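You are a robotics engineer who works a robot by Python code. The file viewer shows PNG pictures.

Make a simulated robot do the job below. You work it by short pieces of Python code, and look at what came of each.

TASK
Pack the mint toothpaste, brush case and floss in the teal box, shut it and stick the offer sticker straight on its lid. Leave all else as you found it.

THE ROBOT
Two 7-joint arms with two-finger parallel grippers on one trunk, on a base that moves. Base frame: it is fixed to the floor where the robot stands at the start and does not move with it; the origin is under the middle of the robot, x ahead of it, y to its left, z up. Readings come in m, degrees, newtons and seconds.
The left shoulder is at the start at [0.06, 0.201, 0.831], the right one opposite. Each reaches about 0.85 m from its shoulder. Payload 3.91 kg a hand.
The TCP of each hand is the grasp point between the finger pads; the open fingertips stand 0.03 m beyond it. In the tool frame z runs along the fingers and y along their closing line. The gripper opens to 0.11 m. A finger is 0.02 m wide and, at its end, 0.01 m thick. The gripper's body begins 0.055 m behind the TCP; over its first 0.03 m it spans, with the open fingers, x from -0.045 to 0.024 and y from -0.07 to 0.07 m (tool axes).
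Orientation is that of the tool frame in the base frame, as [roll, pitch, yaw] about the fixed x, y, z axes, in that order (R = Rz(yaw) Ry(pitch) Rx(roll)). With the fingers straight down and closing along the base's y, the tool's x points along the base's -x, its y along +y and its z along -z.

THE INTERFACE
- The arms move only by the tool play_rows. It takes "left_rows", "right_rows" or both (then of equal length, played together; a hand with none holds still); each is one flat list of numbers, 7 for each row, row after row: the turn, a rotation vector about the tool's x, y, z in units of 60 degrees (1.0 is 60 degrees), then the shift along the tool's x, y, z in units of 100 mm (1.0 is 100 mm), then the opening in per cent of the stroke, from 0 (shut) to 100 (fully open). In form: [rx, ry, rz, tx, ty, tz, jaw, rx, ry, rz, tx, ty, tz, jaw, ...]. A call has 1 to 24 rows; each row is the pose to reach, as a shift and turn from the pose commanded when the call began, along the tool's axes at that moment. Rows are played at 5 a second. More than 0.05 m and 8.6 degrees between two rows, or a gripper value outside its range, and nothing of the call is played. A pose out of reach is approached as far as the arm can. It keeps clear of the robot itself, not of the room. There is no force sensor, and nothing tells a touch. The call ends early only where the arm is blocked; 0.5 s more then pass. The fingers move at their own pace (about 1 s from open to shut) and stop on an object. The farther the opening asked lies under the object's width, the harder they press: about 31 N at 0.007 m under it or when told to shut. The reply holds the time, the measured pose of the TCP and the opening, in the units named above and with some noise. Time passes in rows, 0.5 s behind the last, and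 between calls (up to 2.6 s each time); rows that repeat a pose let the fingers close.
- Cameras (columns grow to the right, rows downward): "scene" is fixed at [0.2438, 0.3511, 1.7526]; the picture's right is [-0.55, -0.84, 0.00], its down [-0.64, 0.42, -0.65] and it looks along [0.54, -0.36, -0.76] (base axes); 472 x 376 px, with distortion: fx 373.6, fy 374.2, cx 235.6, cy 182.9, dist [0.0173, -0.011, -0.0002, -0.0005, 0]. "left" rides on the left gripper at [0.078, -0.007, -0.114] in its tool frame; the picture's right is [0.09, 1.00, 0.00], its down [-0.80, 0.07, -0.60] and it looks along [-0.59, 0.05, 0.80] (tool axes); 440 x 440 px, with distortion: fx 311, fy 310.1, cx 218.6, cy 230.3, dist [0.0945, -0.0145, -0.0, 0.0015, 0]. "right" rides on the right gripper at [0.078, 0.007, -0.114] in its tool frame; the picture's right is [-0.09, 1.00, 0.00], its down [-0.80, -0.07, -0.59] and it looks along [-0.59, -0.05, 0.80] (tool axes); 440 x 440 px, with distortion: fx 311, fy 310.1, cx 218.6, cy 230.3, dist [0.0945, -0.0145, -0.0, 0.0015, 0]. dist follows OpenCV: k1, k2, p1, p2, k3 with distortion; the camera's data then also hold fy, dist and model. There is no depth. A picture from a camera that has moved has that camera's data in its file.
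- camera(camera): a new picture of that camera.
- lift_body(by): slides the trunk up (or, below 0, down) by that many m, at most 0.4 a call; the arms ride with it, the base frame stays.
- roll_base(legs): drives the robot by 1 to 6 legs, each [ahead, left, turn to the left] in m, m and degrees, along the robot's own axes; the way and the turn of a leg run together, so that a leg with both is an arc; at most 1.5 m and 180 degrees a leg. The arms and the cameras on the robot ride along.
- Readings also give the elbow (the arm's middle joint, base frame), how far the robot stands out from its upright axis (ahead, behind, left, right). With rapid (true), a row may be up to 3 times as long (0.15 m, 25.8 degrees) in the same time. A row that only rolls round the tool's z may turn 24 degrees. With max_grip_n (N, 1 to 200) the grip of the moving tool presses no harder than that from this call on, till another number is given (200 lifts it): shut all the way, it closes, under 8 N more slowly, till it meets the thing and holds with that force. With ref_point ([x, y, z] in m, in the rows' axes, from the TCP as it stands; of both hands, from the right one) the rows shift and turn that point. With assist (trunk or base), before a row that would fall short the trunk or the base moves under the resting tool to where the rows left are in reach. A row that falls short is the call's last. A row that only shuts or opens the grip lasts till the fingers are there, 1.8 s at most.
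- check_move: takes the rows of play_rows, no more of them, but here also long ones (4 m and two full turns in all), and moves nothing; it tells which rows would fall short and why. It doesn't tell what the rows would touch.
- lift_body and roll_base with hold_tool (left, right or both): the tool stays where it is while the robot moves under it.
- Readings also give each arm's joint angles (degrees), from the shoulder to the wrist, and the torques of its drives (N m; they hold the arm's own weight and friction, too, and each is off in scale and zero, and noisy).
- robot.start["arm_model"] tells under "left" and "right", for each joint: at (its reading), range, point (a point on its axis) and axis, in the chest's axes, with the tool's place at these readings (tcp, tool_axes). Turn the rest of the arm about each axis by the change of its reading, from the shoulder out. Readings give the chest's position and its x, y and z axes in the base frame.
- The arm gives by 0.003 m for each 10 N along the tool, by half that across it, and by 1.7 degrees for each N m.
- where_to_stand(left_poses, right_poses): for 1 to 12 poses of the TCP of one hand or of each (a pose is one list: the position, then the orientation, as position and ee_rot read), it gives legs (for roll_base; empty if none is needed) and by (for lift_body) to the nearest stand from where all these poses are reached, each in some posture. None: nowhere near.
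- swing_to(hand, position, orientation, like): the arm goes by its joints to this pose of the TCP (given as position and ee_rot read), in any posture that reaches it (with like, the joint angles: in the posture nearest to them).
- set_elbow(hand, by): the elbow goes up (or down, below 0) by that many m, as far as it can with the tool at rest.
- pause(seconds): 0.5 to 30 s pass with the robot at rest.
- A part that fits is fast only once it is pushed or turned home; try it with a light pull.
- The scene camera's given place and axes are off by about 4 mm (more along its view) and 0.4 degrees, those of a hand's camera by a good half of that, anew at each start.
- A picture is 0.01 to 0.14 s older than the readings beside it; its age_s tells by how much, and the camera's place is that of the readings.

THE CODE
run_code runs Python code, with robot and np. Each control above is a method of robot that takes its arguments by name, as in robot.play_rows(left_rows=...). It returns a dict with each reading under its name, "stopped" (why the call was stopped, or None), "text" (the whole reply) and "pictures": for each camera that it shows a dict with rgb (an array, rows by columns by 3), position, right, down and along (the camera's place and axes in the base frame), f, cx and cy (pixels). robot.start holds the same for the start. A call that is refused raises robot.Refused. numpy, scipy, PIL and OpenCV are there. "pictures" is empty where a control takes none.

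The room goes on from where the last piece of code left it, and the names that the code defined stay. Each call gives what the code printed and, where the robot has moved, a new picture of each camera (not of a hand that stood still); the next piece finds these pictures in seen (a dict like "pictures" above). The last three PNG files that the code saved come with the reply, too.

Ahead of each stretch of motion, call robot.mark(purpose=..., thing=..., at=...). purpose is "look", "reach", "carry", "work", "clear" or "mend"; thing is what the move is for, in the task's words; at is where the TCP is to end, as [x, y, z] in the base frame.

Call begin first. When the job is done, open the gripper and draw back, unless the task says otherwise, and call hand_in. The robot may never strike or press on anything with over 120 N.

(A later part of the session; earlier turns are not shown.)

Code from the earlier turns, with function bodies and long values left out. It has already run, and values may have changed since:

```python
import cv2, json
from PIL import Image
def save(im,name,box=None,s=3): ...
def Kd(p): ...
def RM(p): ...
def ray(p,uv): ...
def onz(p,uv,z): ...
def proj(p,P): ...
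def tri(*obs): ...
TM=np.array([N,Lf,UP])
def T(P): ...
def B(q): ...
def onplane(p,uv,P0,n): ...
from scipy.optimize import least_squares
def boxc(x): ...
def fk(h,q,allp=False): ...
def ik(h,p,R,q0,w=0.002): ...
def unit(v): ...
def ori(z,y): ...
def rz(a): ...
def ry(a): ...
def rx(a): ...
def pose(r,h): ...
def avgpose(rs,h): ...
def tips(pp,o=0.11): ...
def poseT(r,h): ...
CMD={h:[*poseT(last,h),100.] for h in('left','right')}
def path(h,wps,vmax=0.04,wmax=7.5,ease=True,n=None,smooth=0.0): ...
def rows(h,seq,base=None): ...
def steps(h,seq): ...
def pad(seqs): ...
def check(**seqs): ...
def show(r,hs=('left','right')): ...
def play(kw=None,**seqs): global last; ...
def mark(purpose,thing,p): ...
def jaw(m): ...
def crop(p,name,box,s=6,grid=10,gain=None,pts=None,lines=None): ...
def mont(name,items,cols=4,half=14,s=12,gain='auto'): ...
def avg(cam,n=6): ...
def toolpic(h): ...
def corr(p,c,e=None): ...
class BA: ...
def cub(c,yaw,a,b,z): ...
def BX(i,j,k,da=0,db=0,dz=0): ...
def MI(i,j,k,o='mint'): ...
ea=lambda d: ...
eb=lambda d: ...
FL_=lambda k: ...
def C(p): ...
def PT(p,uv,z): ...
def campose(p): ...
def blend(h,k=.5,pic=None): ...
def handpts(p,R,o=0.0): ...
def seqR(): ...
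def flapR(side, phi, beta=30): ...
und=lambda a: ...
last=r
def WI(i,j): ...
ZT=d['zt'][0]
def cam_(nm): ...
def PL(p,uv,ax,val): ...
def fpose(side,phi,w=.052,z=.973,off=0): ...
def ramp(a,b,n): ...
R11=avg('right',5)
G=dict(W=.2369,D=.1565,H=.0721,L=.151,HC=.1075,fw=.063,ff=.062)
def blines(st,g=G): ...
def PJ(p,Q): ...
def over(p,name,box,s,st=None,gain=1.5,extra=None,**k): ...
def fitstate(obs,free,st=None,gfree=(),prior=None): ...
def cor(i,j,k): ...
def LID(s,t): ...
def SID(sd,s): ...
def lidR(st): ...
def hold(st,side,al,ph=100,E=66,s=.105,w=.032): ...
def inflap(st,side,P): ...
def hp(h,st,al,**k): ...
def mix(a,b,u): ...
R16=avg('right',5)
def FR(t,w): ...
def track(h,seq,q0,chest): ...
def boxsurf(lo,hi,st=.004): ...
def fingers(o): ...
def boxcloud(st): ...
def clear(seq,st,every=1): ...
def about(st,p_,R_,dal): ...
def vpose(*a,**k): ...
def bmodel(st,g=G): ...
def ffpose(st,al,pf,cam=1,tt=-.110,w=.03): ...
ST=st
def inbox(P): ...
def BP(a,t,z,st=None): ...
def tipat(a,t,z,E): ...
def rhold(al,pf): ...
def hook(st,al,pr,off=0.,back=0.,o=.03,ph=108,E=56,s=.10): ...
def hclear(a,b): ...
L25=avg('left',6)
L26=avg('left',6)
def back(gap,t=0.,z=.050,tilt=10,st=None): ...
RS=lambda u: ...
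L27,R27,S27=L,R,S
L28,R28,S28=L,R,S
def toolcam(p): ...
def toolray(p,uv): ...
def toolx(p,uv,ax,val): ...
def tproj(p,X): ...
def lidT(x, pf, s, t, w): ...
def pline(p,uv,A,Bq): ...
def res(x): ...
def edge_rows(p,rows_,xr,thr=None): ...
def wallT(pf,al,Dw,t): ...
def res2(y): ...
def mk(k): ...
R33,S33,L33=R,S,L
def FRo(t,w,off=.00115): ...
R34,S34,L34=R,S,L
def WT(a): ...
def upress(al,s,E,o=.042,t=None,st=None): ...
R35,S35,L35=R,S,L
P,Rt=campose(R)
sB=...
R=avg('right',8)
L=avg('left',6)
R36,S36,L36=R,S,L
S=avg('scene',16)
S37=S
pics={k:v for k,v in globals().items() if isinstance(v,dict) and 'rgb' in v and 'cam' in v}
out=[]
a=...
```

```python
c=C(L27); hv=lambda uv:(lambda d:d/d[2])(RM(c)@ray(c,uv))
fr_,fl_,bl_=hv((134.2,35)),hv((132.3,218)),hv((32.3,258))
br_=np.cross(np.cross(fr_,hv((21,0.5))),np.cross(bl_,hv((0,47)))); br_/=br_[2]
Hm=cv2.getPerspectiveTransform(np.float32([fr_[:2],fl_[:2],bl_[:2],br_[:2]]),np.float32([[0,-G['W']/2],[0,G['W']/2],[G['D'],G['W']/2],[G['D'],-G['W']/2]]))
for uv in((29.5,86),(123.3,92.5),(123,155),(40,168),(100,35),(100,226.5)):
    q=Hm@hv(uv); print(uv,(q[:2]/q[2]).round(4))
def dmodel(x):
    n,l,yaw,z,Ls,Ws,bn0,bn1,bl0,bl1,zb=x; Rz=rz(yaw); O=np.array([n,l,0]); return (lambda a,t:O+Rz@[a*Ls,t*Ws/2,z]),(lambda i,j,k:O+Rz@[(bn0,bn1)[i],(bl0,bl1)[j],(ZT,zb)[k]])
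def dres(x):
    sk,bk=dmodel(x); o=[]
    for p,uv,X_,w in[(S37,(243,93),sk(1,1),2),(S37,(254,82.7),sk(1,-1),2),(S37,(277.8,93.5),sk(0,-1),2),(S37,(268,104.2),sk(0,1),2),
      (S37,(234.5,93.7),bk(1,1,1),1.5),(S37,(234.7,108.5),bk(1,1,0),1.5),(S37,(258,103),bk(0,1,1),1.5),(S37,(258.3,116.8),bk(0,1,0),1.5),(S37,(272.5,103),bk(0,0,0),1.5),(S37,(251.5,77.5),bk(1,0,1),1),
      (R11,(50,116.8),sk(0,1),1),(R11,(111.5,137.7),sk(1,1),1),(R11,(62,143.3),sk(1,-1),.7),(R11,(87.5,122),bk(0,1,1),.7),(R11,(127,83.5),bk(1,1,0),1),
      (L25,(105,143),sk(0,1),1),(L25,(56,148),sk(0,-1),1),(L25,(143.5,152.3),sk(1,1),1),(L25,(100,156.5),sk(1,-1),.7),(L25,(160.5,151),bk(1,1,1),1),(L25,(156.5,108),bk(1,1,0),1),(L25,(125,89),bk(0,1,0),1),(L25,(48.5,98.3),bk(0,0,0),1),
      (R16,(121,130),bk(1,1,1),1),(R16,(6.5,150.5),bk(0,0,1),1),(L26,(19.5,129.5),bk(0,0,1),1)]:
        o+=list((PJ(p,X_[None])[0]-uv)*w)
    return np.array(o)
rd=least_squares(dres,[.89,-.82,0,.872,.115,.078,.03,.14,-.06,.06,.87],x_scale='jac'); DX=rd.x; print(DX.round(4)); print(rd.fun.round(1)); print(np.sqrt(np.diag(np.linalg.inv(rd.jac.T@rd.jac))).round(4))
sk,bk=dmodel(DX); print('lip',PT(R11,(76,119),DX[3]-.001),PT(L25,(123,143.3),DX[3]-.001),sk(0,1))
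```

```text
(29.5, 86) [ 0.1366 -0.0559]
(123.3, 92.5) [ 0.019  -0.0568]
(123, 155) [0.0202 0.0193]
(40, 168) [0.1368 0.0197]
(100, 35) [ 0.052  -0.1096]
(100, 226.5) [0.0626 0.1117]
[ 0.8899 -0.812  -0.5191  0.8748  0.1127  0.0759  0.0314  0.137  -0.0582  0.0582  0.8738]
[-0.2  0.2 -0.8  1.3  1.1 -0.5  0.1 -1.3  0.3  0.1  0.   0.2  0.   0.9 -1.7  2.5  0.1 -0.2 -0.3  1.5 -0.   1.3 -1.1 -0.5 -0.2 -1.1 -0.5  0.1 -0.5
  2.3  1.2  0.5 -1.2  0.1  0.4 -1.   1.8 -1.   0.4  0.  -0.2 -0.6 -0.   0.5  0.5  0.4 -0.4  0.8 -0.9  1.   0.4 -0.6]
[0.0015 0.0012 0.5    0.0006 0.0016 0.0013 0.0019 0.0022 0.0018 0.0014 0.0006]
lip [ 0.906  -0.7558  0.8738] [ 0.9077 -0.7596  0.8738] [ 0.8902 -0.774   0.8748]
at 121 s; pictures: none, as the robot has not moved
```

```python
p0,R0,j0=CMD['right']
R1=rz(ST['yaw'])@ry(-6)@rz(-ST['yaw'])@R0
sA=path('right',[(p0+[-.002,-.006,.03],R1,jaw(.05),.012)],n=4)
print(sA[-1][1][:,2])
mark('clear','teal box',sA[-1][0])
r=play(right=sA)
S=avg('scene',6); R=avg('right',8); L=avg('left',6)
R38,S38,L38=R,S,L
over(S,'s.png',(180,90,370,280),4,gain=1.2)
over(R,'r.png',(0,0,440,440),2,gain=1.5,grid=40)
over(L,'l.png',(0,0,440,440),2,gain=1.5,grid=40)
```

```text
[ 0.3089  0.0097 -0.9511]
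right T [ 0.6147 -0.4659  0.9279] err mm [-1.4  1.7  0.4] deg [-0.   0.1  0.3] open 0.0509 q [10.6, 33.1, 58.8, 104.7, -59.0, 70.8, -23.8] tq [-3.1, -10.31, 2.18, -3.03, -0.4, -0.11, 0.02] elb [ 0.42 -0.74  1.18]
t 122.9 stopped None chest z 0.9309
at 123 s; pictures: scene, right, s.png, r.png, l.png
```

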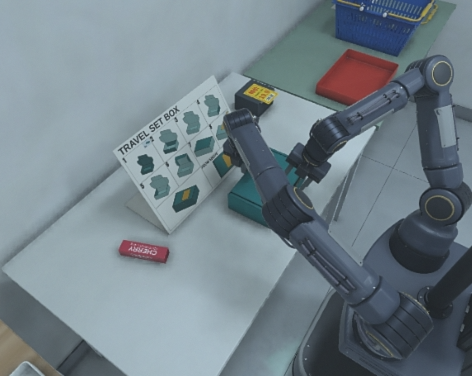

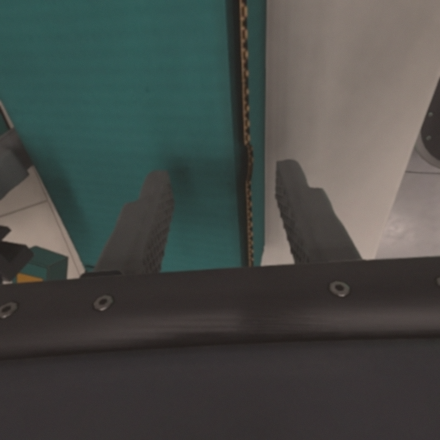

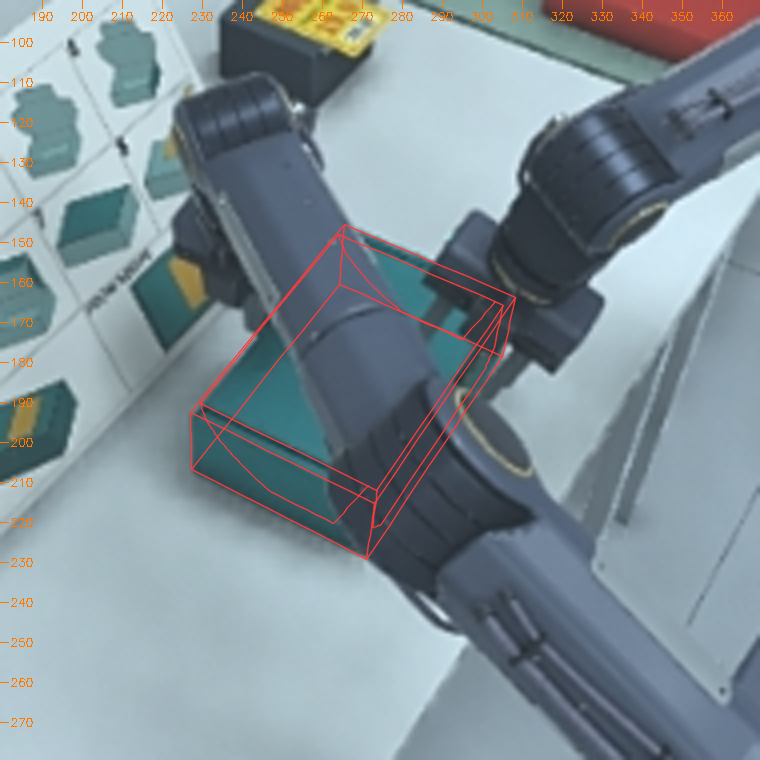

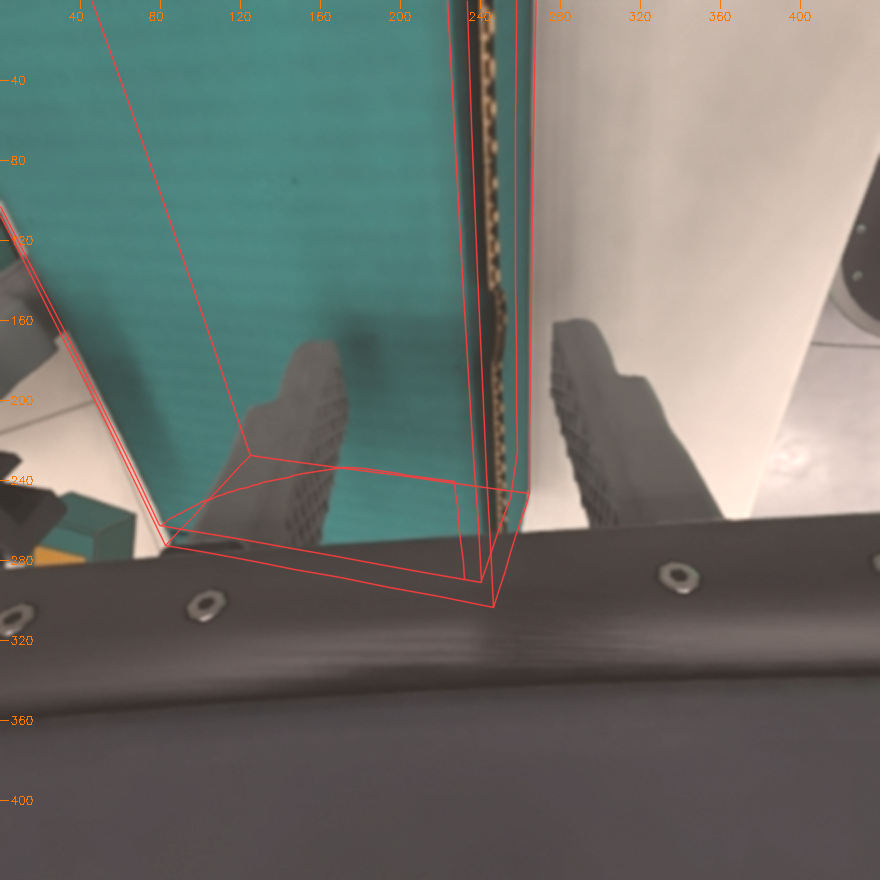

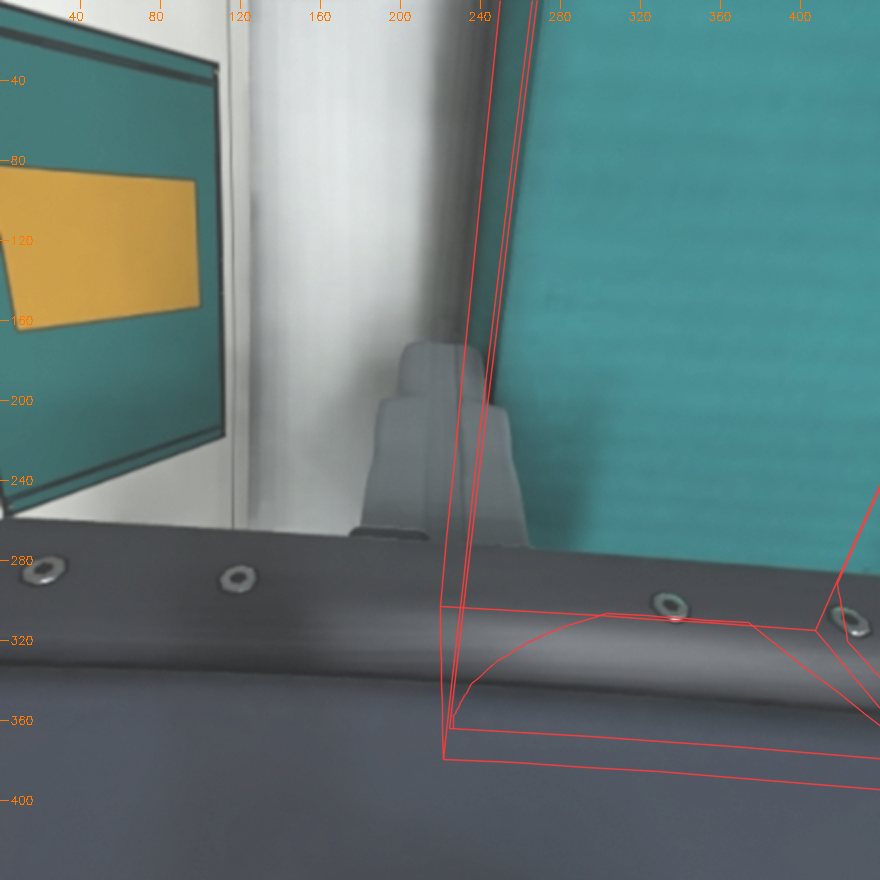

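```python
def prof(p,y,x0,x1,h=3): return np.round(p['rgb'][y-h:y+h+1,x0:x1].astype(float).mean(0)).astype(int)
a=[crop(R36,None,(180,0,270,180),5,gain=2.2,grid=10),crop(R38,None,(200,0,290,180),5,gain=2.2,grid=10)]
Image.fromarray(np.hstack(a)).save('m.png')
a=[crop(p,None,(220,0,300,200),4,gain=2.2,grid=10) for p in (L28,L34,L38)]
Image.fromarray(np.hstack(a)).save('m2.png')
```

```text
at 123 s; pictures: m.png, m2.png
```

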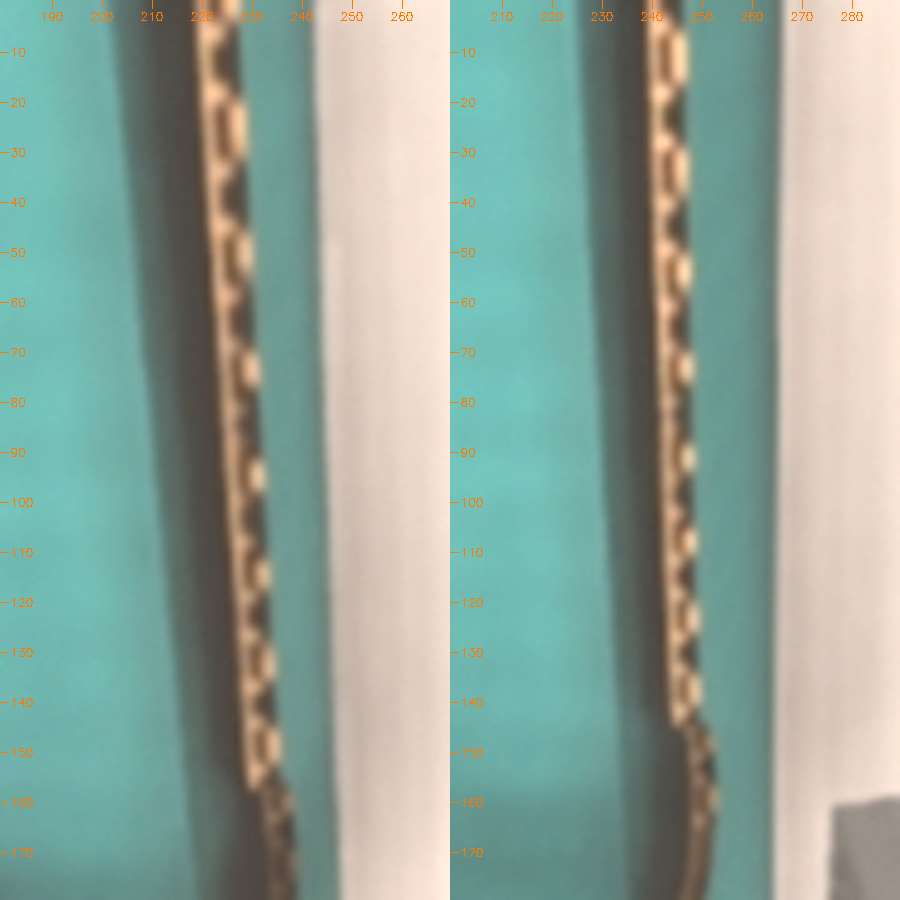

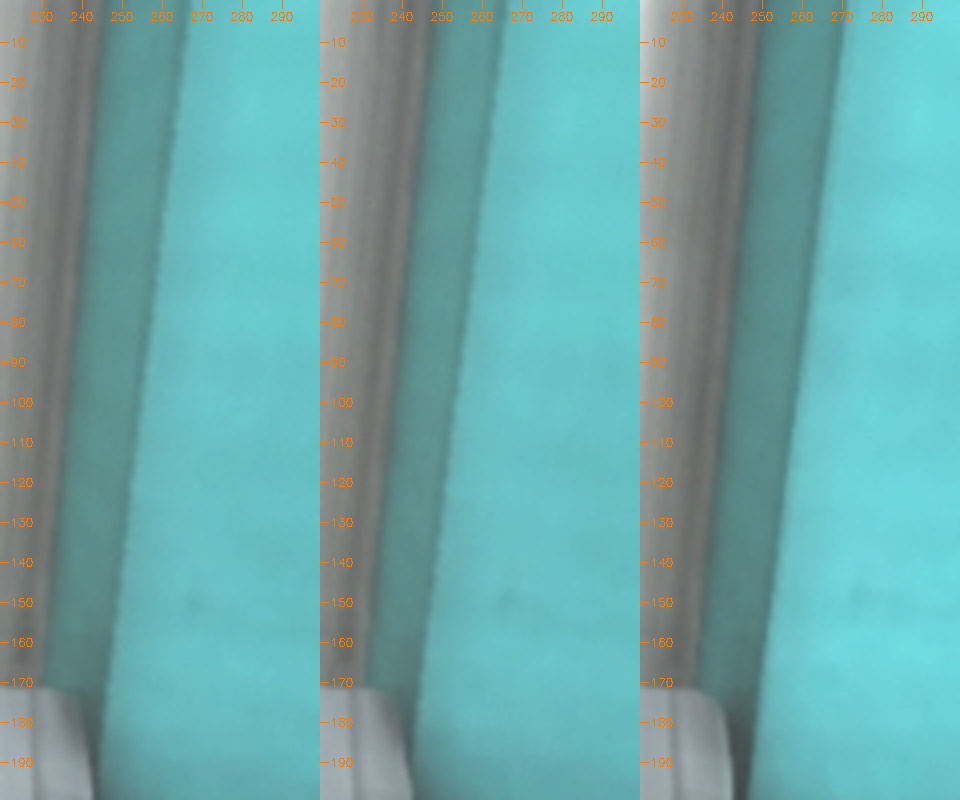

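```python
def aof(p,uv,z): q=PT(p,uv,ZT+z); return (q-BP(0,0,0))@rz(ST['yaw'])
for nm,p,top,foot,cr in[('34',R34,[(350,5),(333,120)],[(385,5),(341,220)],[]),('35',R35,[(266.3,5),(265.7,140)],[(295,5),(286.5,155)],[]),('36',R36,[(227.3,5),(235.5,145)],[(242.7,5),(247,170)],[(202,5),(217,150)]),('38',R38,[(247,5),(249.8,140)],[(266.3,5),(264.3,170)],[(225.5,5),(234.5,150)])]:
    print(nm,'top',[aof(p,u,.0721).round(4)[:2].tolist() for u in top],'foot',[aof(p,u,0).round(4)[:2].tolist() for u in foot],'lid edge',[aof(p,u,.0721).round(4)[:2].tolist() for u in cr])
for nm,p,top,foot in[('28',L28,[(267,5),(245.5,180)],[(244.7,5),(230.5,165)]),('34',L34,[(265.5,5),(243,180)],[(247,5),(230.5,165)]),('38',L38,[(271,5),(248.5,180)],[(249,5),(233.5,165)])]:
    print(nm,'hinge',[aof(p,u,.0715).round(4)[:2].tolist() for u in top],'foot',[aof(p,u,0).round(4)[:2].tolist() for u in foot])
```

```text
34 top [[0.0016, -0.0589], [0.0015, -0.0131]] foot [[0.0029, -0.0526], [0.0037, 0.0949]] lid edge []
35 top [[-0.0076, -0.0665], [-0.0083, -0.0194]] foot [[0.0006, -0.0619], [-0.0, 0.0195]] lid edge []
36 top [[-0.0056, -0.0651], [-0.0061, -0.0168]] foot [[0.0007, -0.0622], [0.0006, 0.0305]] lid edge [[0.0033, -0.0658], [0.0025, -0.0145]]
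38 top [[-0.0058, -0.0705], [-0.0061, -0.0147]] foot [[0.0007, -0.0668], [0.0004, 0.038]] lid edge [[0.0034, -0.0712], [0.0026, -0.0088]]
28 hinge [[0.1559, -0.0742], [0.1557, -0.0111]] foot [[0.1593, -0.0846], [0.1585, 0.0009]]
34 hinge [[0.157, -0.0745], [0.1576, -0.0121]] foot [[0.1586, -0.0852], [0.1592, -0.0003]]
38 hinge [[0.1544, -0.0732], [0.1543, -0.0107]] foot [[0.1565, -0.0838], [0.1561, 0.0012]]
at 123 s; pictures: none, as the robot has not moved
```

```python
def lpress(a,z,E,o=.05,t=.002):
    Rz=rz(ST['yaw']); e=np.radians(E); zz=Rz@[np.cos(e),0,-np.sin(e)]; u=Rz@[np.sin(e),0,np.cos(e)]
    return BP(a,t,z)+u*o/2-zz*.03,ori(zz,-u),jaw(o)
P,Rt=campose(R38); print((P+Rt@[0,.025,.03]-BP(0,0,0))@rz(ST['yaw']))
sA=[lpress(-.023,.076,68),lpress(-.022,.062,62),lpress(-.015,.054,58),lpress(-.006,.052,57),lpress(.001,.052,57),lpress(.005,.052,57),lpress(.0058,.052,57)]
clear(sA,ST); print([hclear(a,CMD['left']) for a in sA],steps('right',sA))
mark('mend','teal box (press the front wall upright)',sA[-1][0])
r=play(right=sA)
S=avg('scene',6); R=avg('right',8); L=avg('left',6)
R39,S39,L39=R,S,L
over(R,'r.png',(0,0,440,440),2,gain=1.5,grid=40)
over(L,'l.png',(0,0,440,440),2,gain=1.5,grid=40)
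```

```text
[-0.0216 -0.0021  0.0893]
0 [ 0.612 -0.462  0.916] fing {'walls': [23, 31], 'lid': [28, 24], 'side': [101, 98], 'front': [28, 30]} body {'walls': 97, 'lid': 99, 'side': 118, 'front': 99} table 72
1 [ 0.609 -0.462  0.903] fing {'walls': [22, 24], 'lid': [28, 14], 'side': [101, 96], 'front': [27, 23]} body {'walls': 86, 'lid': 89, 'side': 109, 'front': 89} table 57
2 [ 0.613 -0.462  0.895] fing {'walls': [15, 26], 'lid': [26, 9], 'side': [100, 95], 'front': [20, 24]} body {'walls': 77, 'lid': 80, 'side': 102, 'front': 80} table 48
3 [ 0.621 -0.462  0.893] fing {'walls': [6, 32], 'lid': [19, 8], 'side': [98, 95], 'front': [11, 31]} body {'walls': 71, 'lid': 74, 'side': 97, 'front': 74} table 46
4 [ 0.628 -0.462  0.893] fing {'walls': [1, 38], 'lid': [13, 8], 'side': [97, 95], 'front': [4, 37]} body {'walls': 67, 'lid': 70, 'side': 94, 'front': 70} table 46
5 [ 0.632 -0.462  0.893] fing {'walls': [0, 41], 'lid': [10, 8], 'side': [96, 95], 'front': [0, 40]} body {'walls': 65, 'lid': 68, 'side': 93, 'front': 68} table 46
6 [ 0.633 -0.462  0.893] fing {'walls': [0, 42], 'lid': [9, 8], 'side': [96, 95], 'front': [1, 41]} body {'walls': 64, 'lid': 68, 'side': 92, 'front': 68} table 46
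[63, 75, 75, 67, 61, 57, 56] (np.float64(0.013594135447565815), np.float64(6.0000000000000115))
right T [ 0.6302 -0.461   0.8935] err mm [-3.   0.6  0.2] deg [-0.   0.4  0.2] open 0.0515 q [6.9, 32.8, 51.4, 115.3, -79.6, 58.3, -6.1] tq [-2.65, -10.44, 1.29, -4.12, -1.47, -0.14, -0.06] elb [ 0.42 -0.73  1.19]
t 124.6 stopped None chest z 0.9309
at 125 s; pictures: scene, right, r.png, l.png
```

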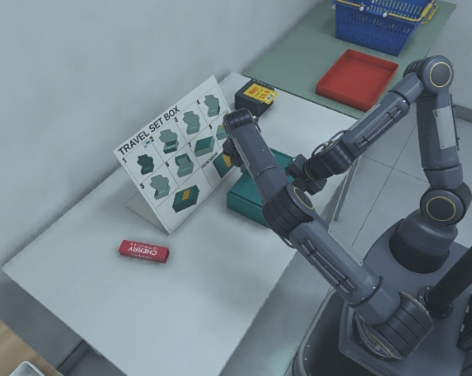

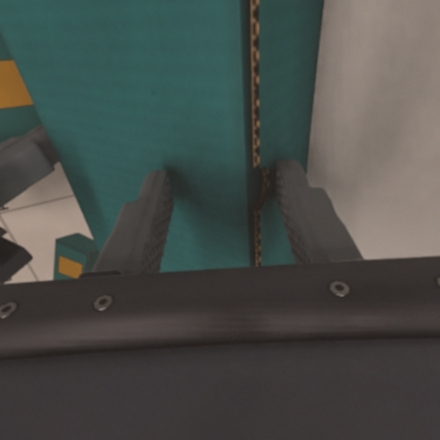

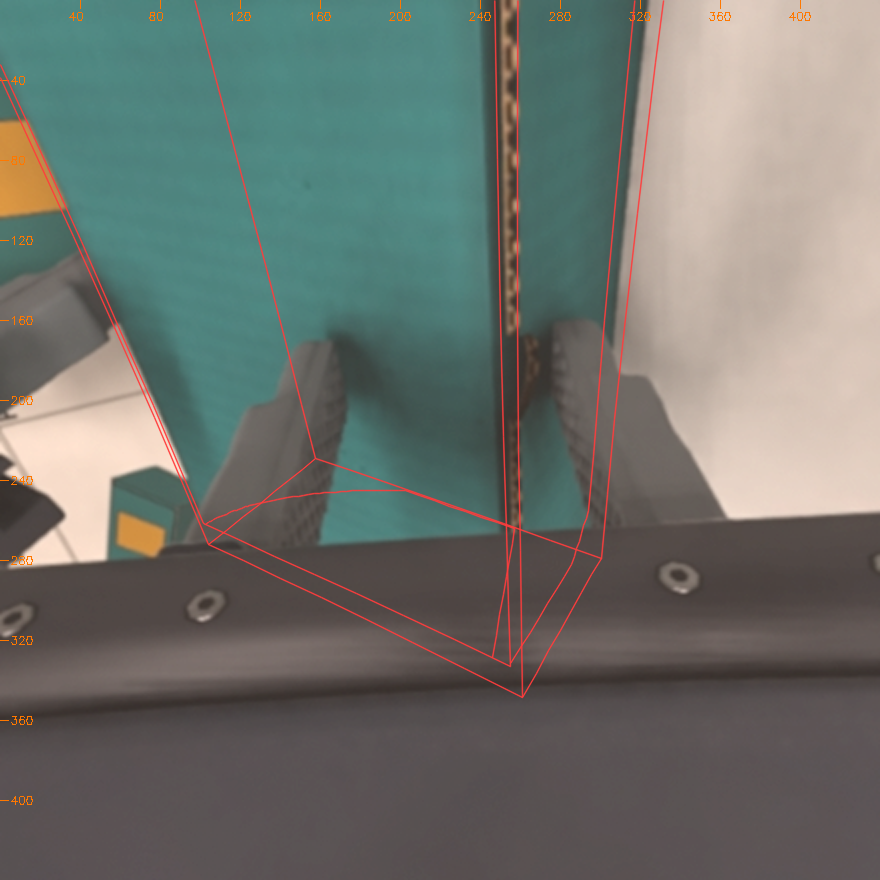

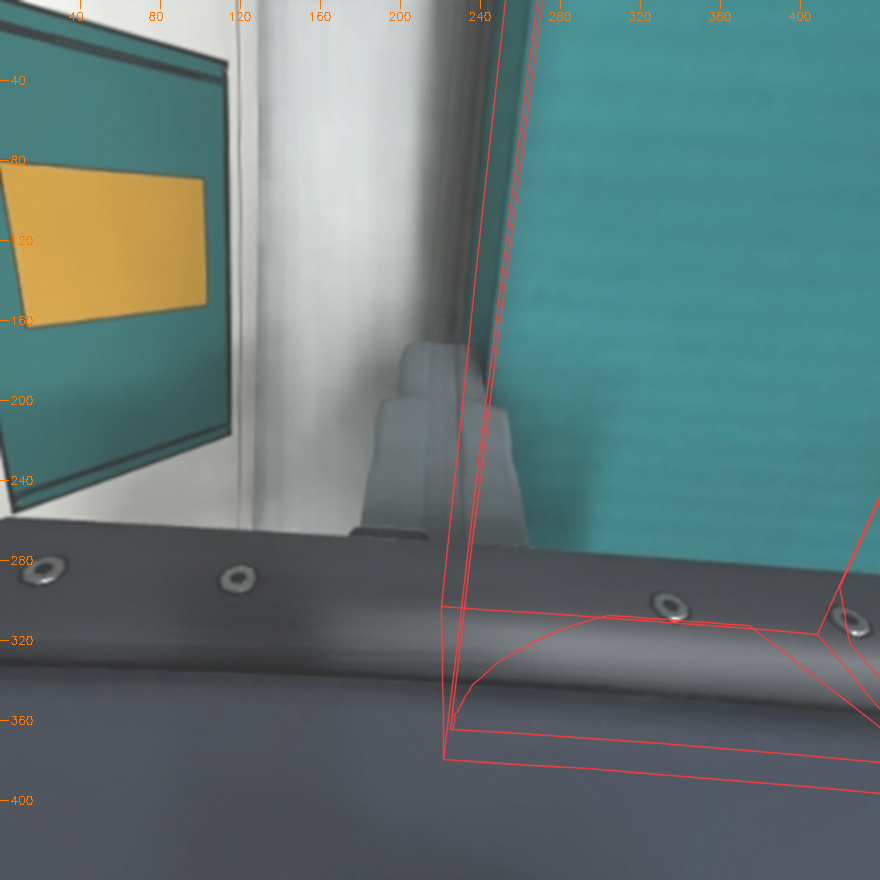

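```python
print([aof(R,u,.0721).round(4)[:2].tolist() for u in[(259.5,5),(260,150)]],[aof(R,u,0).round(4)[:2].tolist() for u in[(324,5),(307.5,165)]],[aof(R,u,.0721).round(4)[:2].tolist() for u in[(241,5),(246,150)]])
sA=[lpress(.008,.052,57),lpress(.0098,.052,57),lpress(.0098,.052,57),lpress(.002,.052,57),lpress(-.010,.054,55),lpress(-.018,.058,52)]
mark('mend','teal box (press the front wall upright)',sA[2][0])
r=play(right=sA)
S=avg('scene',6); R=avg('right',8); L=avg('left',6)
R40,S40,L40=R,S,L
over(R,'r.png',(0,0,440,440),2,gain=1.5,grid=40)
crop(R,'r2.png',(190,0,330,200),5,gain=2.2,grid=10)
```

```text
[[-0.0004, -0.0662], [-0.0007, -0.0203]] [[0.0031, -0.0607], [0.0025, 0.0185]] [[0.0061, -0.0666], [0.0057, -0.0194]]
right T [ 0.6048 -0.4628  0.9001] err mm [-1.2 -0.3  0.5] deg [ 0.1 -0.1  0.3] open 0.051 q [6.5, 28.6, 52.9, 122.9, -85.5, 57.4, 3.5] tq [-2.57, -8.82, 1.59, -3.09, -0.59, 0.19, -0.06] elb [ 0.39 -0.73  1.21]
t 126.3 stopped None chest z 0.9312
at 126 s; pictures: scene, right, r.png, r2.png
```

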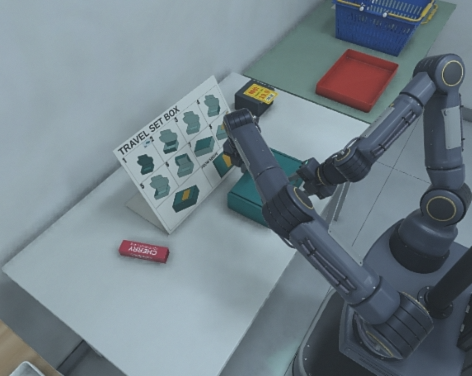

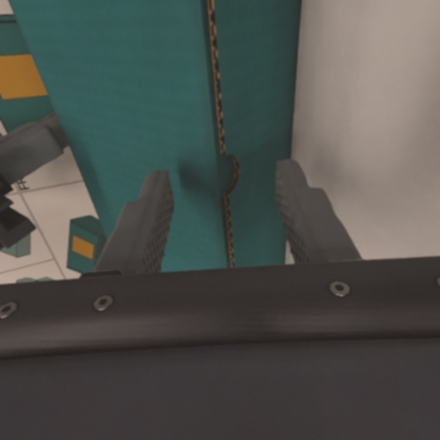

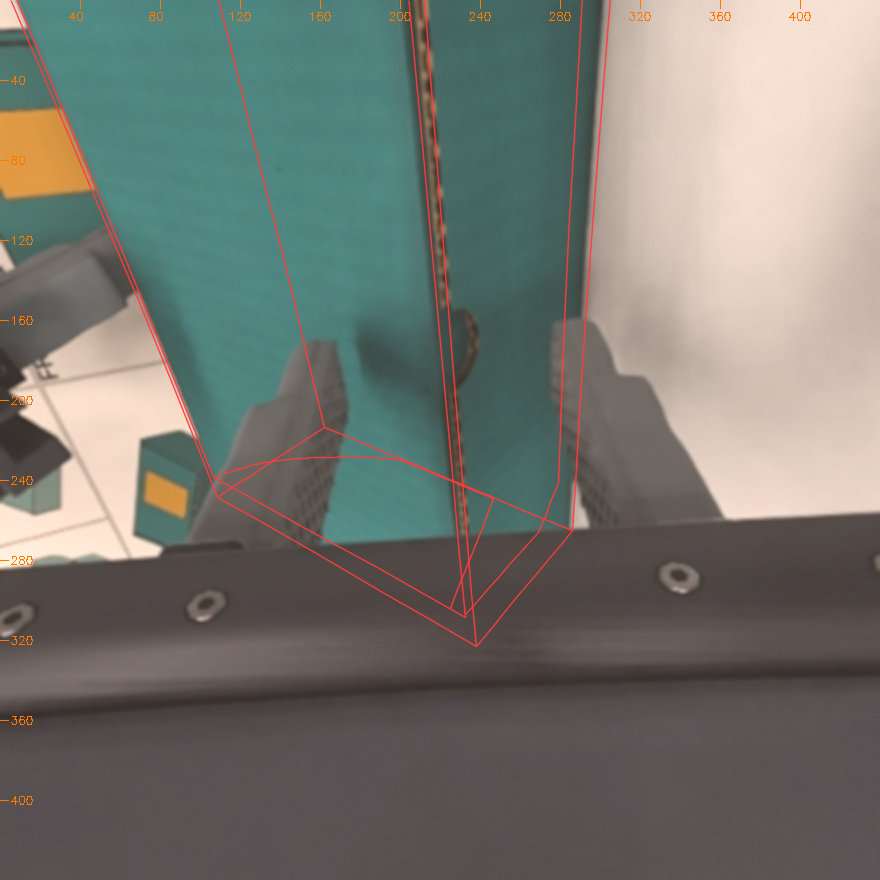

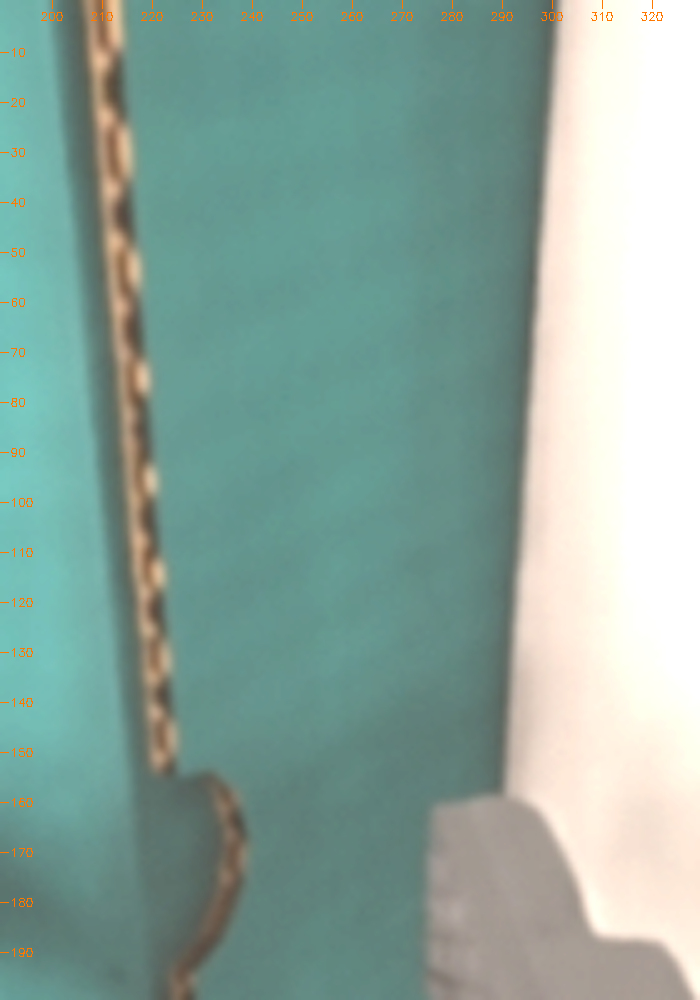

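```python
def hori(E,yaw):
    Rz=rz(yaw); e=np.radians(E); return ori(Rz@[np.cos(e),0,-np.sin(e)],-(Rz@[np.sin(e),0,np.cos(e)]))
def tip2tcp(tip,R_): return np.array(tip,float)-R_[:,2]*.03
EG=16; RG=hori(EG,DX[2]); edge=sk(0,0)
pre=tip2tcp(edge+[-.03,0,.006],RG)
p0,R0,j0=CMD['right']
wps=[([.598,-.53,.912],hori(42,1),jaw(.04)),([.615,-.66,.918],hori(28,0),jaw(.03)),([.70,-.775,.908],hori(19,0),jaw(.026)),(pre+[-.04,.002,.006],RG,jaw(.026),.03),(pre,RG,jaw(.026),.02)]
sR=path('right',wps,smooth=1,vmax=.043)
pl,Rl,_=CMD['left']; hov=tip2tcp(BP(.10,0,.172),Rl)
sL=path('left',[(pl+[.005,.003,.02],Rl,0,.015),(pl+[.0,.006,.07],Rl,0,.025),(hov,Rl,0,.025)],smooth=1)
clear(sR,ST,2); clear(sL,ST,2); print(len(sR),len(sL),[hclear(a,sL[min(i,len(sL)-1)]) for i,a in enumerate(sR)])
check(left=sL,right=sR)
grasp=tip2tcp(edge+[.014,0,0],RG)
for E in(16,25):
    Rb=hori(E,1.8); pb=tip2tcp(BP(.035,-.018,.087),Rb)
    seq=sR[3::3]+[(grasp,RG,0),(grasp+[0,0,.06],hori(25,0),0),([.68,-.72,.94],hori(25,0),0),(pb+[0,0,.04],Rb,0),(pb,Rb,0),(pb+[-.04,0,.005],Rb,10)]
    print(E,robot.check_move(right_rows=rows('right',seq),left_rows=rows('left',[sL[-1]]*len(seq)))['text'])
```

```text
0 [ 0.602 -0.485  0.905] fing {'walls': [19, 26], 'lid': [25, 24], 'side': [82, 80], 'front': [24, 26]} body {'walls': 91, 'lid': 95, 'side': 117, 'front': 95} table 57
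2 [ 0.6   -0.568  0.915] fing {'walls': [16, 36], 'lid': [20, 37], 'side': [26, 37], 'front': [20, 37]} body {'walls': 99, 'lid': 103, 'side': 109, 'front': 103} table 71
4 [ 0.613 -0.651  0.918] fing {'walls': [60, 73], 'lid': [72, 84], 'side': [73, 84], 'front': [76, 89]} body {'walls': 91, 'lid': 98, 'side': 103, 'front': 100} table 79
6 [ 0.652 -0.729  0.914] fing {'walls': [137, 144], 'lid': [149, 156], 'side': [149, 156], 'front': [153, 164]} body {'walls': 113, 'lid': 126, 'side': 128, 'front': 130} table 69
8 [ 0.709 -0.78   0.907] fing {'walls': [189, 195], 'lid': [201, 207], 'side': [201, 207], 'front': [206, 216]} body {'walls': 155, 'lid': 167, 'side': 167, 'front': 172} table 55
10 [ 0.766 -0.805  0.899] fing {'walls': [214, 219], 'lid': [226, 231], 'side': [226, 231], 'front': [240, 250]} body {'walls': 179, 'lid': 191, 'side': 191, 'front': 196} table 45
12 [ 0.811 -0.811  0.892] fing {'walls': [222, 226], 'lid': [233, 238], 'side': [233, 238], 'front': [263, 273]} body {'walls': 181, 'lid': 193, 'side': 193, 'front': 198} table 37
14 [ 0.831 -0.812  0.889] fing {'walls': [223, 227], 'lid': [235, 239], 'side': [235, 239], 'front': [273, 283]} body {'walls': 182, 'lid': 193, 'side': 193, 'front': 199} table 34
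0 [ 0.792 -0.454  0.888] fing {'walls': [3, 14], 'lid': [4, 15], 'side': [92, 94], 'front': [150, 166]} body {'walls': 59, 'lid': 60, 'side': 77, 'front': 115} table 54
2 [ 0.794 -0.45   0.923] fing {'walls': [18, 23], 'lid': [19, 25], 'side': [96, 98], 'front': [157, 169]} body {'walls': 94, 'lid': 95, 'side': 105, 'front': 138} table 89
4 [ 0.785 -0.449  0.964] fing {'walls': [58, 59], 'lid': [59, 60], 'side': [110, 111], 'front': [159, 170]} body {'walls': 135, 'lid': 136, 'side': 143, 'front': 165} table 130
6 [ 0.75  -0.452  0.993] fing {'walls': [91, 88], 'lid': [88, 88], 'side': [129, 129], 'front': [143, 152]} body {'walls': 164, 'lid': 165, 'side': 171, 'front': 177} table 159
8 [ 0.723 -0.456  1.004] fing {'walls': [113, 107], 'lid': [99, 99], 'side': [139, 139], 'front': [131, 138]} body {'walls': 178, 'lid': 176, 'side': 182, 'front': 182} table 170
15 9 [87, 108, 139, 173, 200, 214, 223, 238, 251, 261, 268, 273, 273, 272, 272]
{'left': array([0.024, 0.   ]), 'right': array([0.046, 6.082])} 15 rows
every row is in reach
16 every row is in reach
25 every row is in reach
at 126 s; pictures: scene
```

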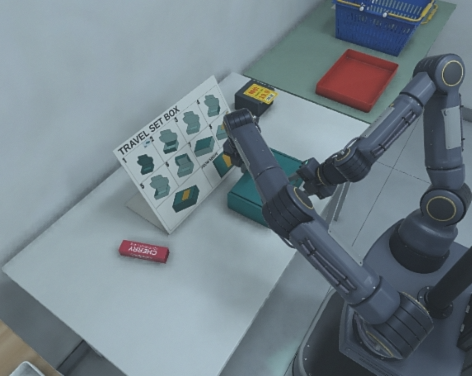

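```python
tray=[PT(S40,u,.83) for u in((316,90),(352,108),(366,110))]; print(np.round(tray,3))
assert max(q[1] for q in tray)<-.97
mark('reach','offer sticker',pre)
r=play(left=sL,right=sR)
S=avg('scene',10); R=avg('right',8); L=avg('left',8)
R41,S41,L41=R,S,L
sk,bk=dmodel(DX)
EX=[[sk(0,1),sk(1,1),sk(1,-1),sk(0,-1),sk(0,1)],[bk(0,0,1),bk(0,1,1),bk(1,1,1),bk(1,0,1),bk(0,0,1)],[bk(0,0,1),bk(0,0,0),bk(0,1,0),bk(0,1,1)]]
over(S,'s.png',(180,60,370,250),4,gain=1.2,extra=EX)
over(R,'r.png',(0,0,440,440),2,gain=1.5,grid=40,extra=EX)
over(L,'l.png',(0,0,440,440),2,gain=1.5,grid=40)
```

```text
[[ 0.8   -1.009  0.83 ]
 [ 0.634 -0.982  0.83 ]
 [ 0.584 -1.     0.83 ]]
left T [ 0.7207 -0.4531  1.002 ] err mm [-2.   2.5 -2.1] deg [ 0.  -0.1 -0. ] open 0.0 q [-16.5, 51.0, 35.0, 49.7, 145.8, -91.8, -45.9] tq [-5.68, -15.85, 3.7, -6.39, 0.22, 0.15, 0.05] elb [ 0.49 -0.21  1.16]
right T [ 0.8321 -0.8118  0.8896] err mm [ 1.1 -0.   0.6] deg [-0.3  0.  -0.1] open 0.0261 q [66.7, 58.6, 72.0, 94.1, -151.7, 22.5, -11.2] tq [-2.86, -15.38, 4.69, -0.88, -0.61, -0.28, 0.01] elb [ 0.35 -0.92  1.01]
t 130.9 stopped None chest z 0.931
at 131 s; pictures: scene, right, left, s.png, r.png, l.png
```

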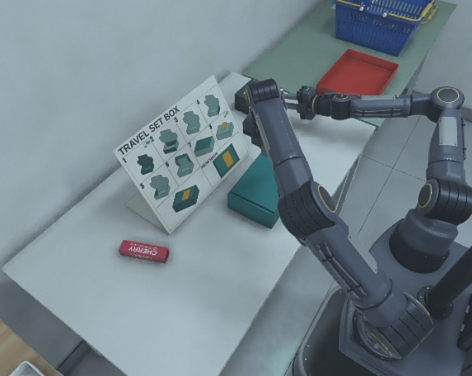

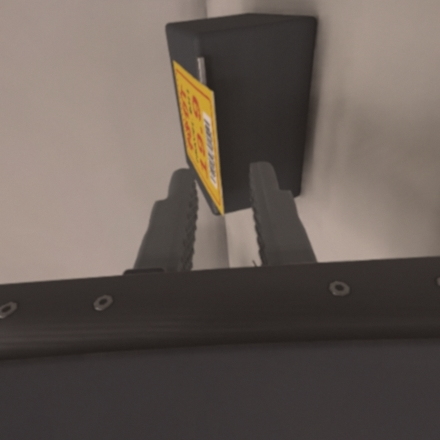

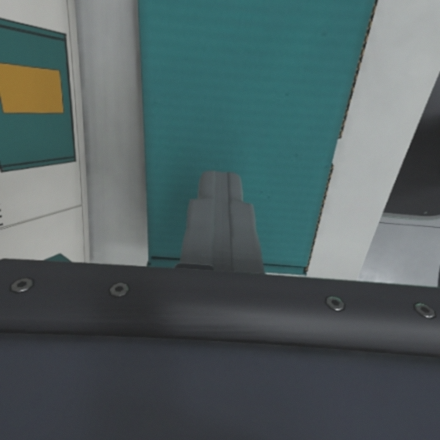

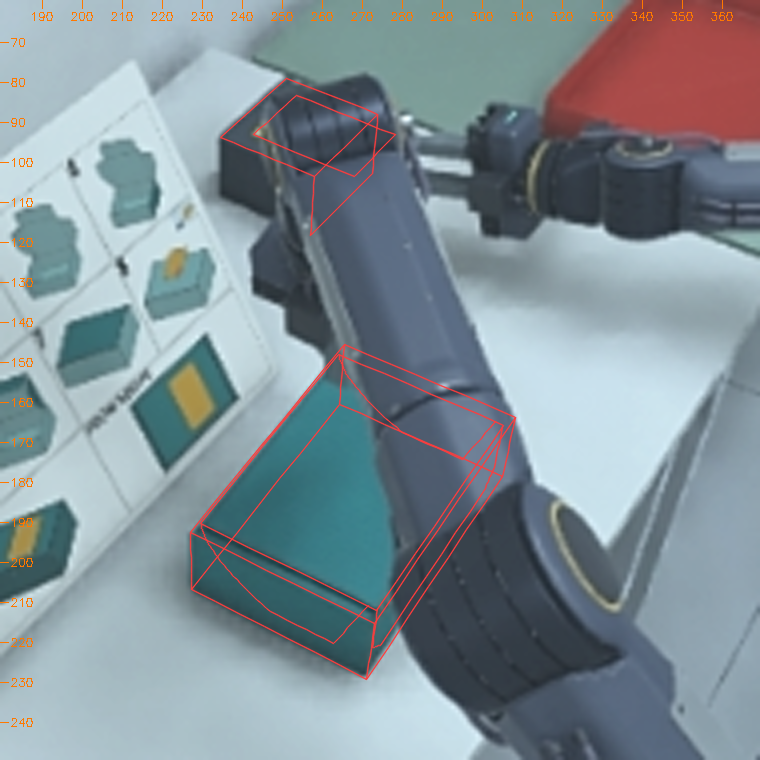

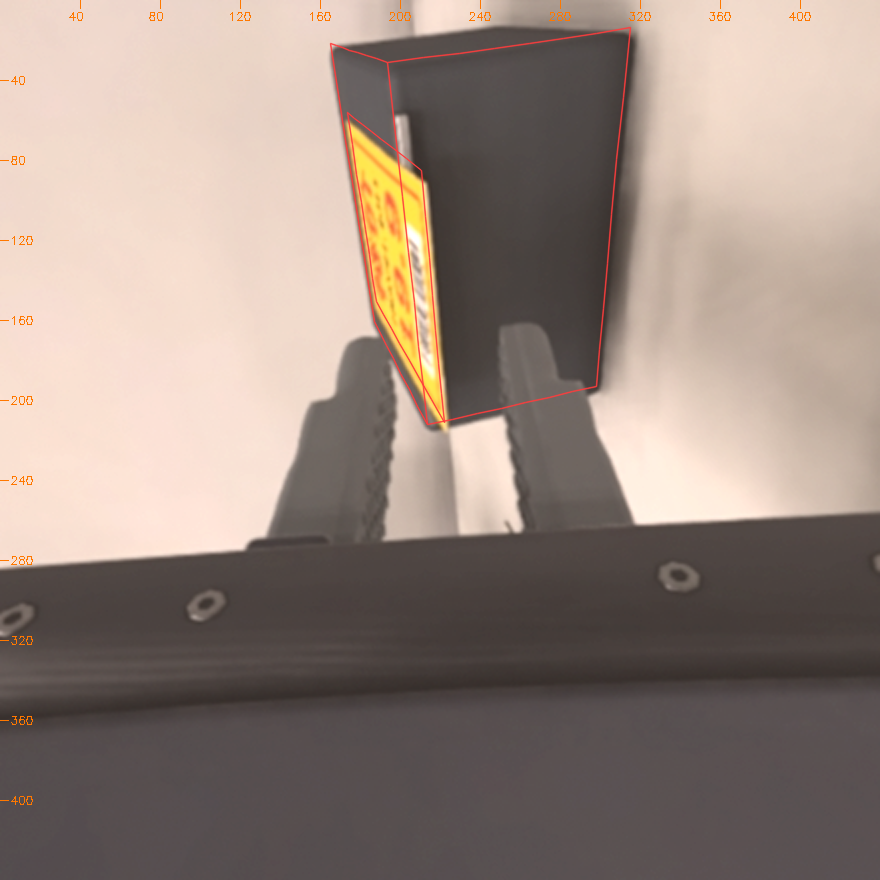

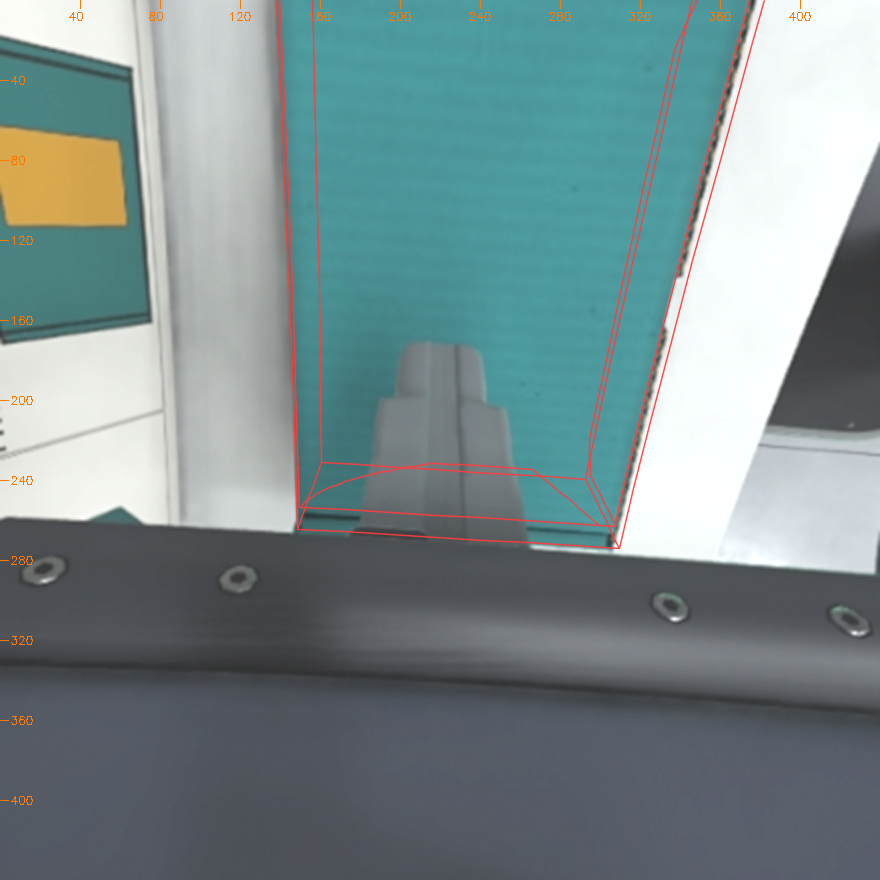

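```python
crop(R41,'r.png',(155,10,255,120),8,gain=1.6,grid=10)
crop(R41,'r2.png',(165,120,265,230),8,gain=1.6,grid=10)
```

```text
at 131 s; pictures: r.png, r2.png
```

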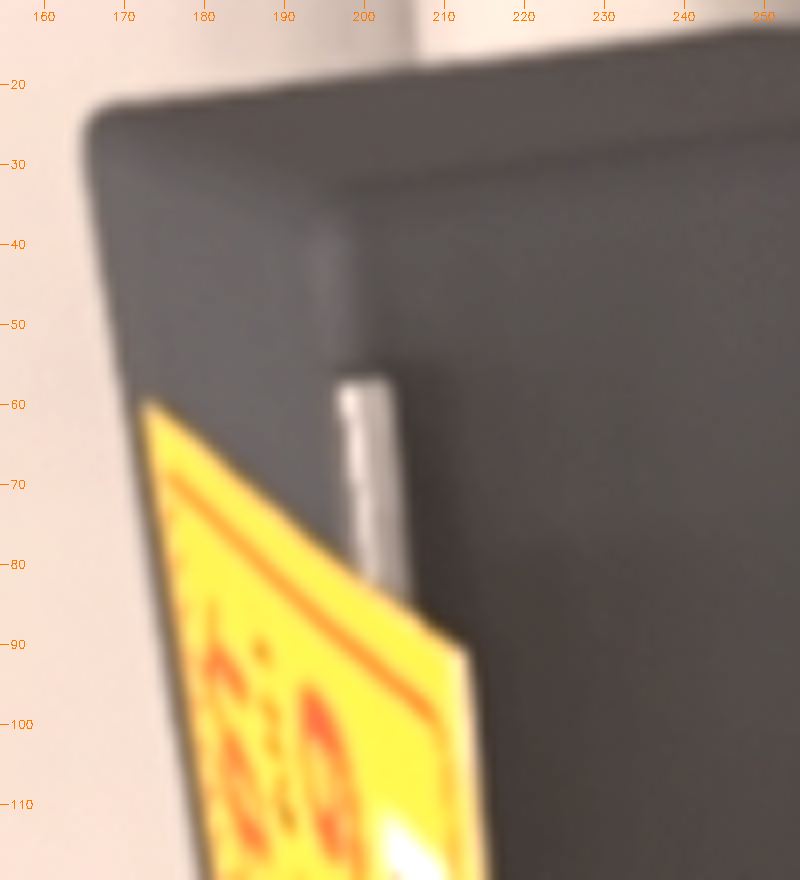

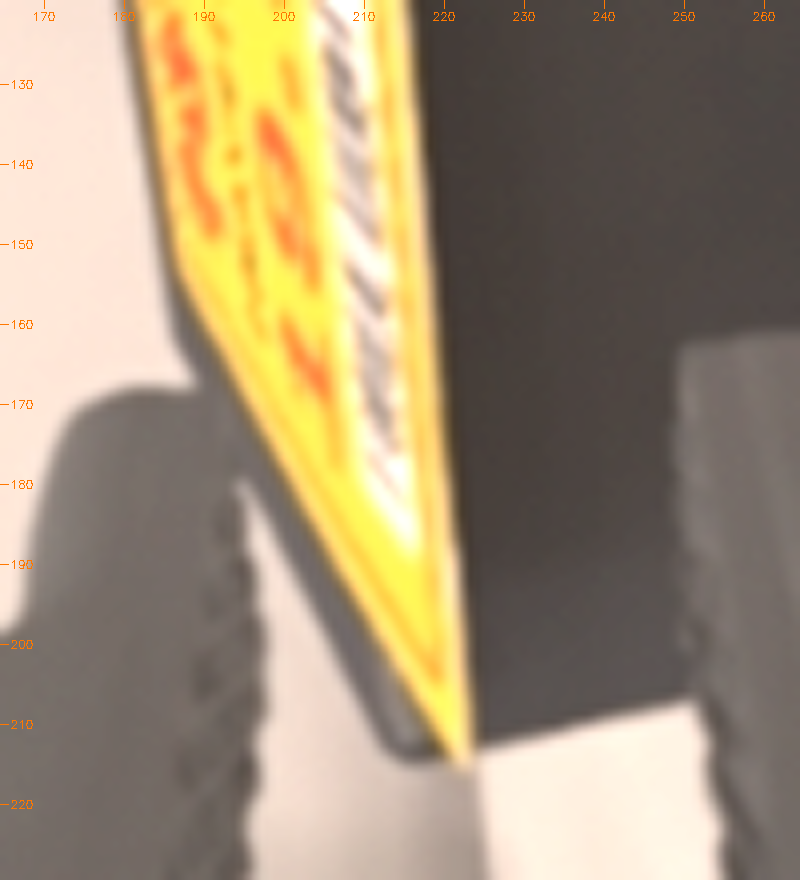

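```python
def dres2(y):
    x=y[:11]; sk0,bk=dmodel(x); sk=lambda a,t:sk0(a,t)+[0,0,y[11]*(1-a)]; o=list(dres(x)*.5)
    for uv,X_,w in[((172.7,59.5),sk(1,-1),2),((212.7,91),sk(0,-1),2),((223,216),sk(0,1),2),((187,153),sk(1,1),1.5),((164.5,22.5),bk(1,0,1),.7),((212.5,215.5),bk(0,1,1),.7),((317.5,16),bk(0,0,0),.7),((301,195),bk(0,1,0),.7),((195.5,33),bk(0,0,1),.4)]:
        o+=list((PJ(R41,X_[None])[0]-uv)*w)
    return np.array(o)
rd=least_squares(dres2,list(DX)+[0],x_scale='jac'); DX=rd.x[:11]; print(rd.x.round(4)); print(rd.fun[-18:].round(1)); print(np.sqrt(np.diag(np.linalg.inv(rd.jac.T@rd.jac))).round(4))
sk,bk=dmodel(DX); print(campose(R41)[0],CMD['right'][0],poseT(last,'right')[0])
print('bar',PL(C(R41),(200,57),1,0) if False else '')
# bar end: assume it ends 9 mm beyond the sticker's edge
c=C(R41); o=T(c['position'])
for uv in((197,57.5),(203.7,57.5)):
    d=TM@ray(c,uv)
    for dl in(.008,.010,.012): print(uv,dl,(o+d*((sk(0,-1)[1]-dl-o[1])/d[1])).round(4))
```

```text
[ 0.8868 -0.8097 -0.6622  0.8759  0.1138  0.0759  0.0316  0.1391 -0.0593  0.057   0.8744 -0.0012]
[-0.  -0.3 -0.5  0.3  0.7 -0.3  0.2  0.2 -0.1  0.2  0.9 -0.4 -0.3 -0.  -1.3  0.2 -0.7  0.4]
[0.0009 0.0004 0.2084 0.0004 0.0015 0.0005 0.0012 0.0027 0.0006 0.0009 0.0006 0.0004]
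[ 0.8297 -0.8108  0.889 ] [ 0.831  -0.8117  0.889 ] [ 0.8321 -0.8118  0.8896]
bar 
(197, 57.5) 0.008 [ 0.9412 -0.8556  0.869 ]
(197, 57.5) 0.01 [ 0.9258 -0.8576  0.8723]
(197, 57.5) 0.012 [ 0.9104 -0.8596  0.8755]
(203.7, 57.5) 0.008 [ 0.9375 -0.8556  0.8656]
(203.7, 57.5) 0.01 [ 0.9223 -0.8576  0.8691]
(203.7, 57.5) 0.012 [ 0.9071 -0.8596  0.8726]
at 131 s; pictures: none, as the robot has not moved
```

```python
RG=hori(16,DX[2]); off=CMD['right'][0]-campose(R41)[0]*.8-poseT(last,'right')[0]*.2; print(off)
tipG=sk(0,0)+rz(DX[2])@[.0195,0,0]; tipG[2]=.8772
gp=tip2tcp(tipG,RG)+off
sR=path('right',[(gp,RG,jaw(.016),.014)],n=5)+[(gp,RG,0)]*2
mark('reach','offer sticker',gp)
r=play(right=sR)
R=avg('right',8); R42=R
EX=[[sk(0,1),sk(1,1),sk(1,-1),sk(0,-1),sk(0,1)],[bk(0,0,1),bk(0,1,1),bk(1,1,1),bk(1,0,1),bk(0,0,1)],[bk(0,0,1),bk(0,0,0),bk(0,1,0),bk(0,1,1)]]
over(R,'r.png',(100,0,360,280),3,gain=1.5,grid=20,extra=EX)
```

```text
[ 0.0009 -0.0007 -0.    ]
right T [ 0.8804 -0.8094  0.8882] err mm [2.1 0.9 2.8] deg [-0.3 -0.2  0.2] open 0.0001 q [57.6, 60.5, 66.9, 83.1, -148.5, 19.5, -13.6] tq [-3.03, -15.33, 3.56, -0.47, -0.39, -0.08, -0.08] elb [ 0.39 -0.9   1.  ]
t 133.2 stopped None chest z 0.931
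at 133 s; pictures: scene, right, r.png
```

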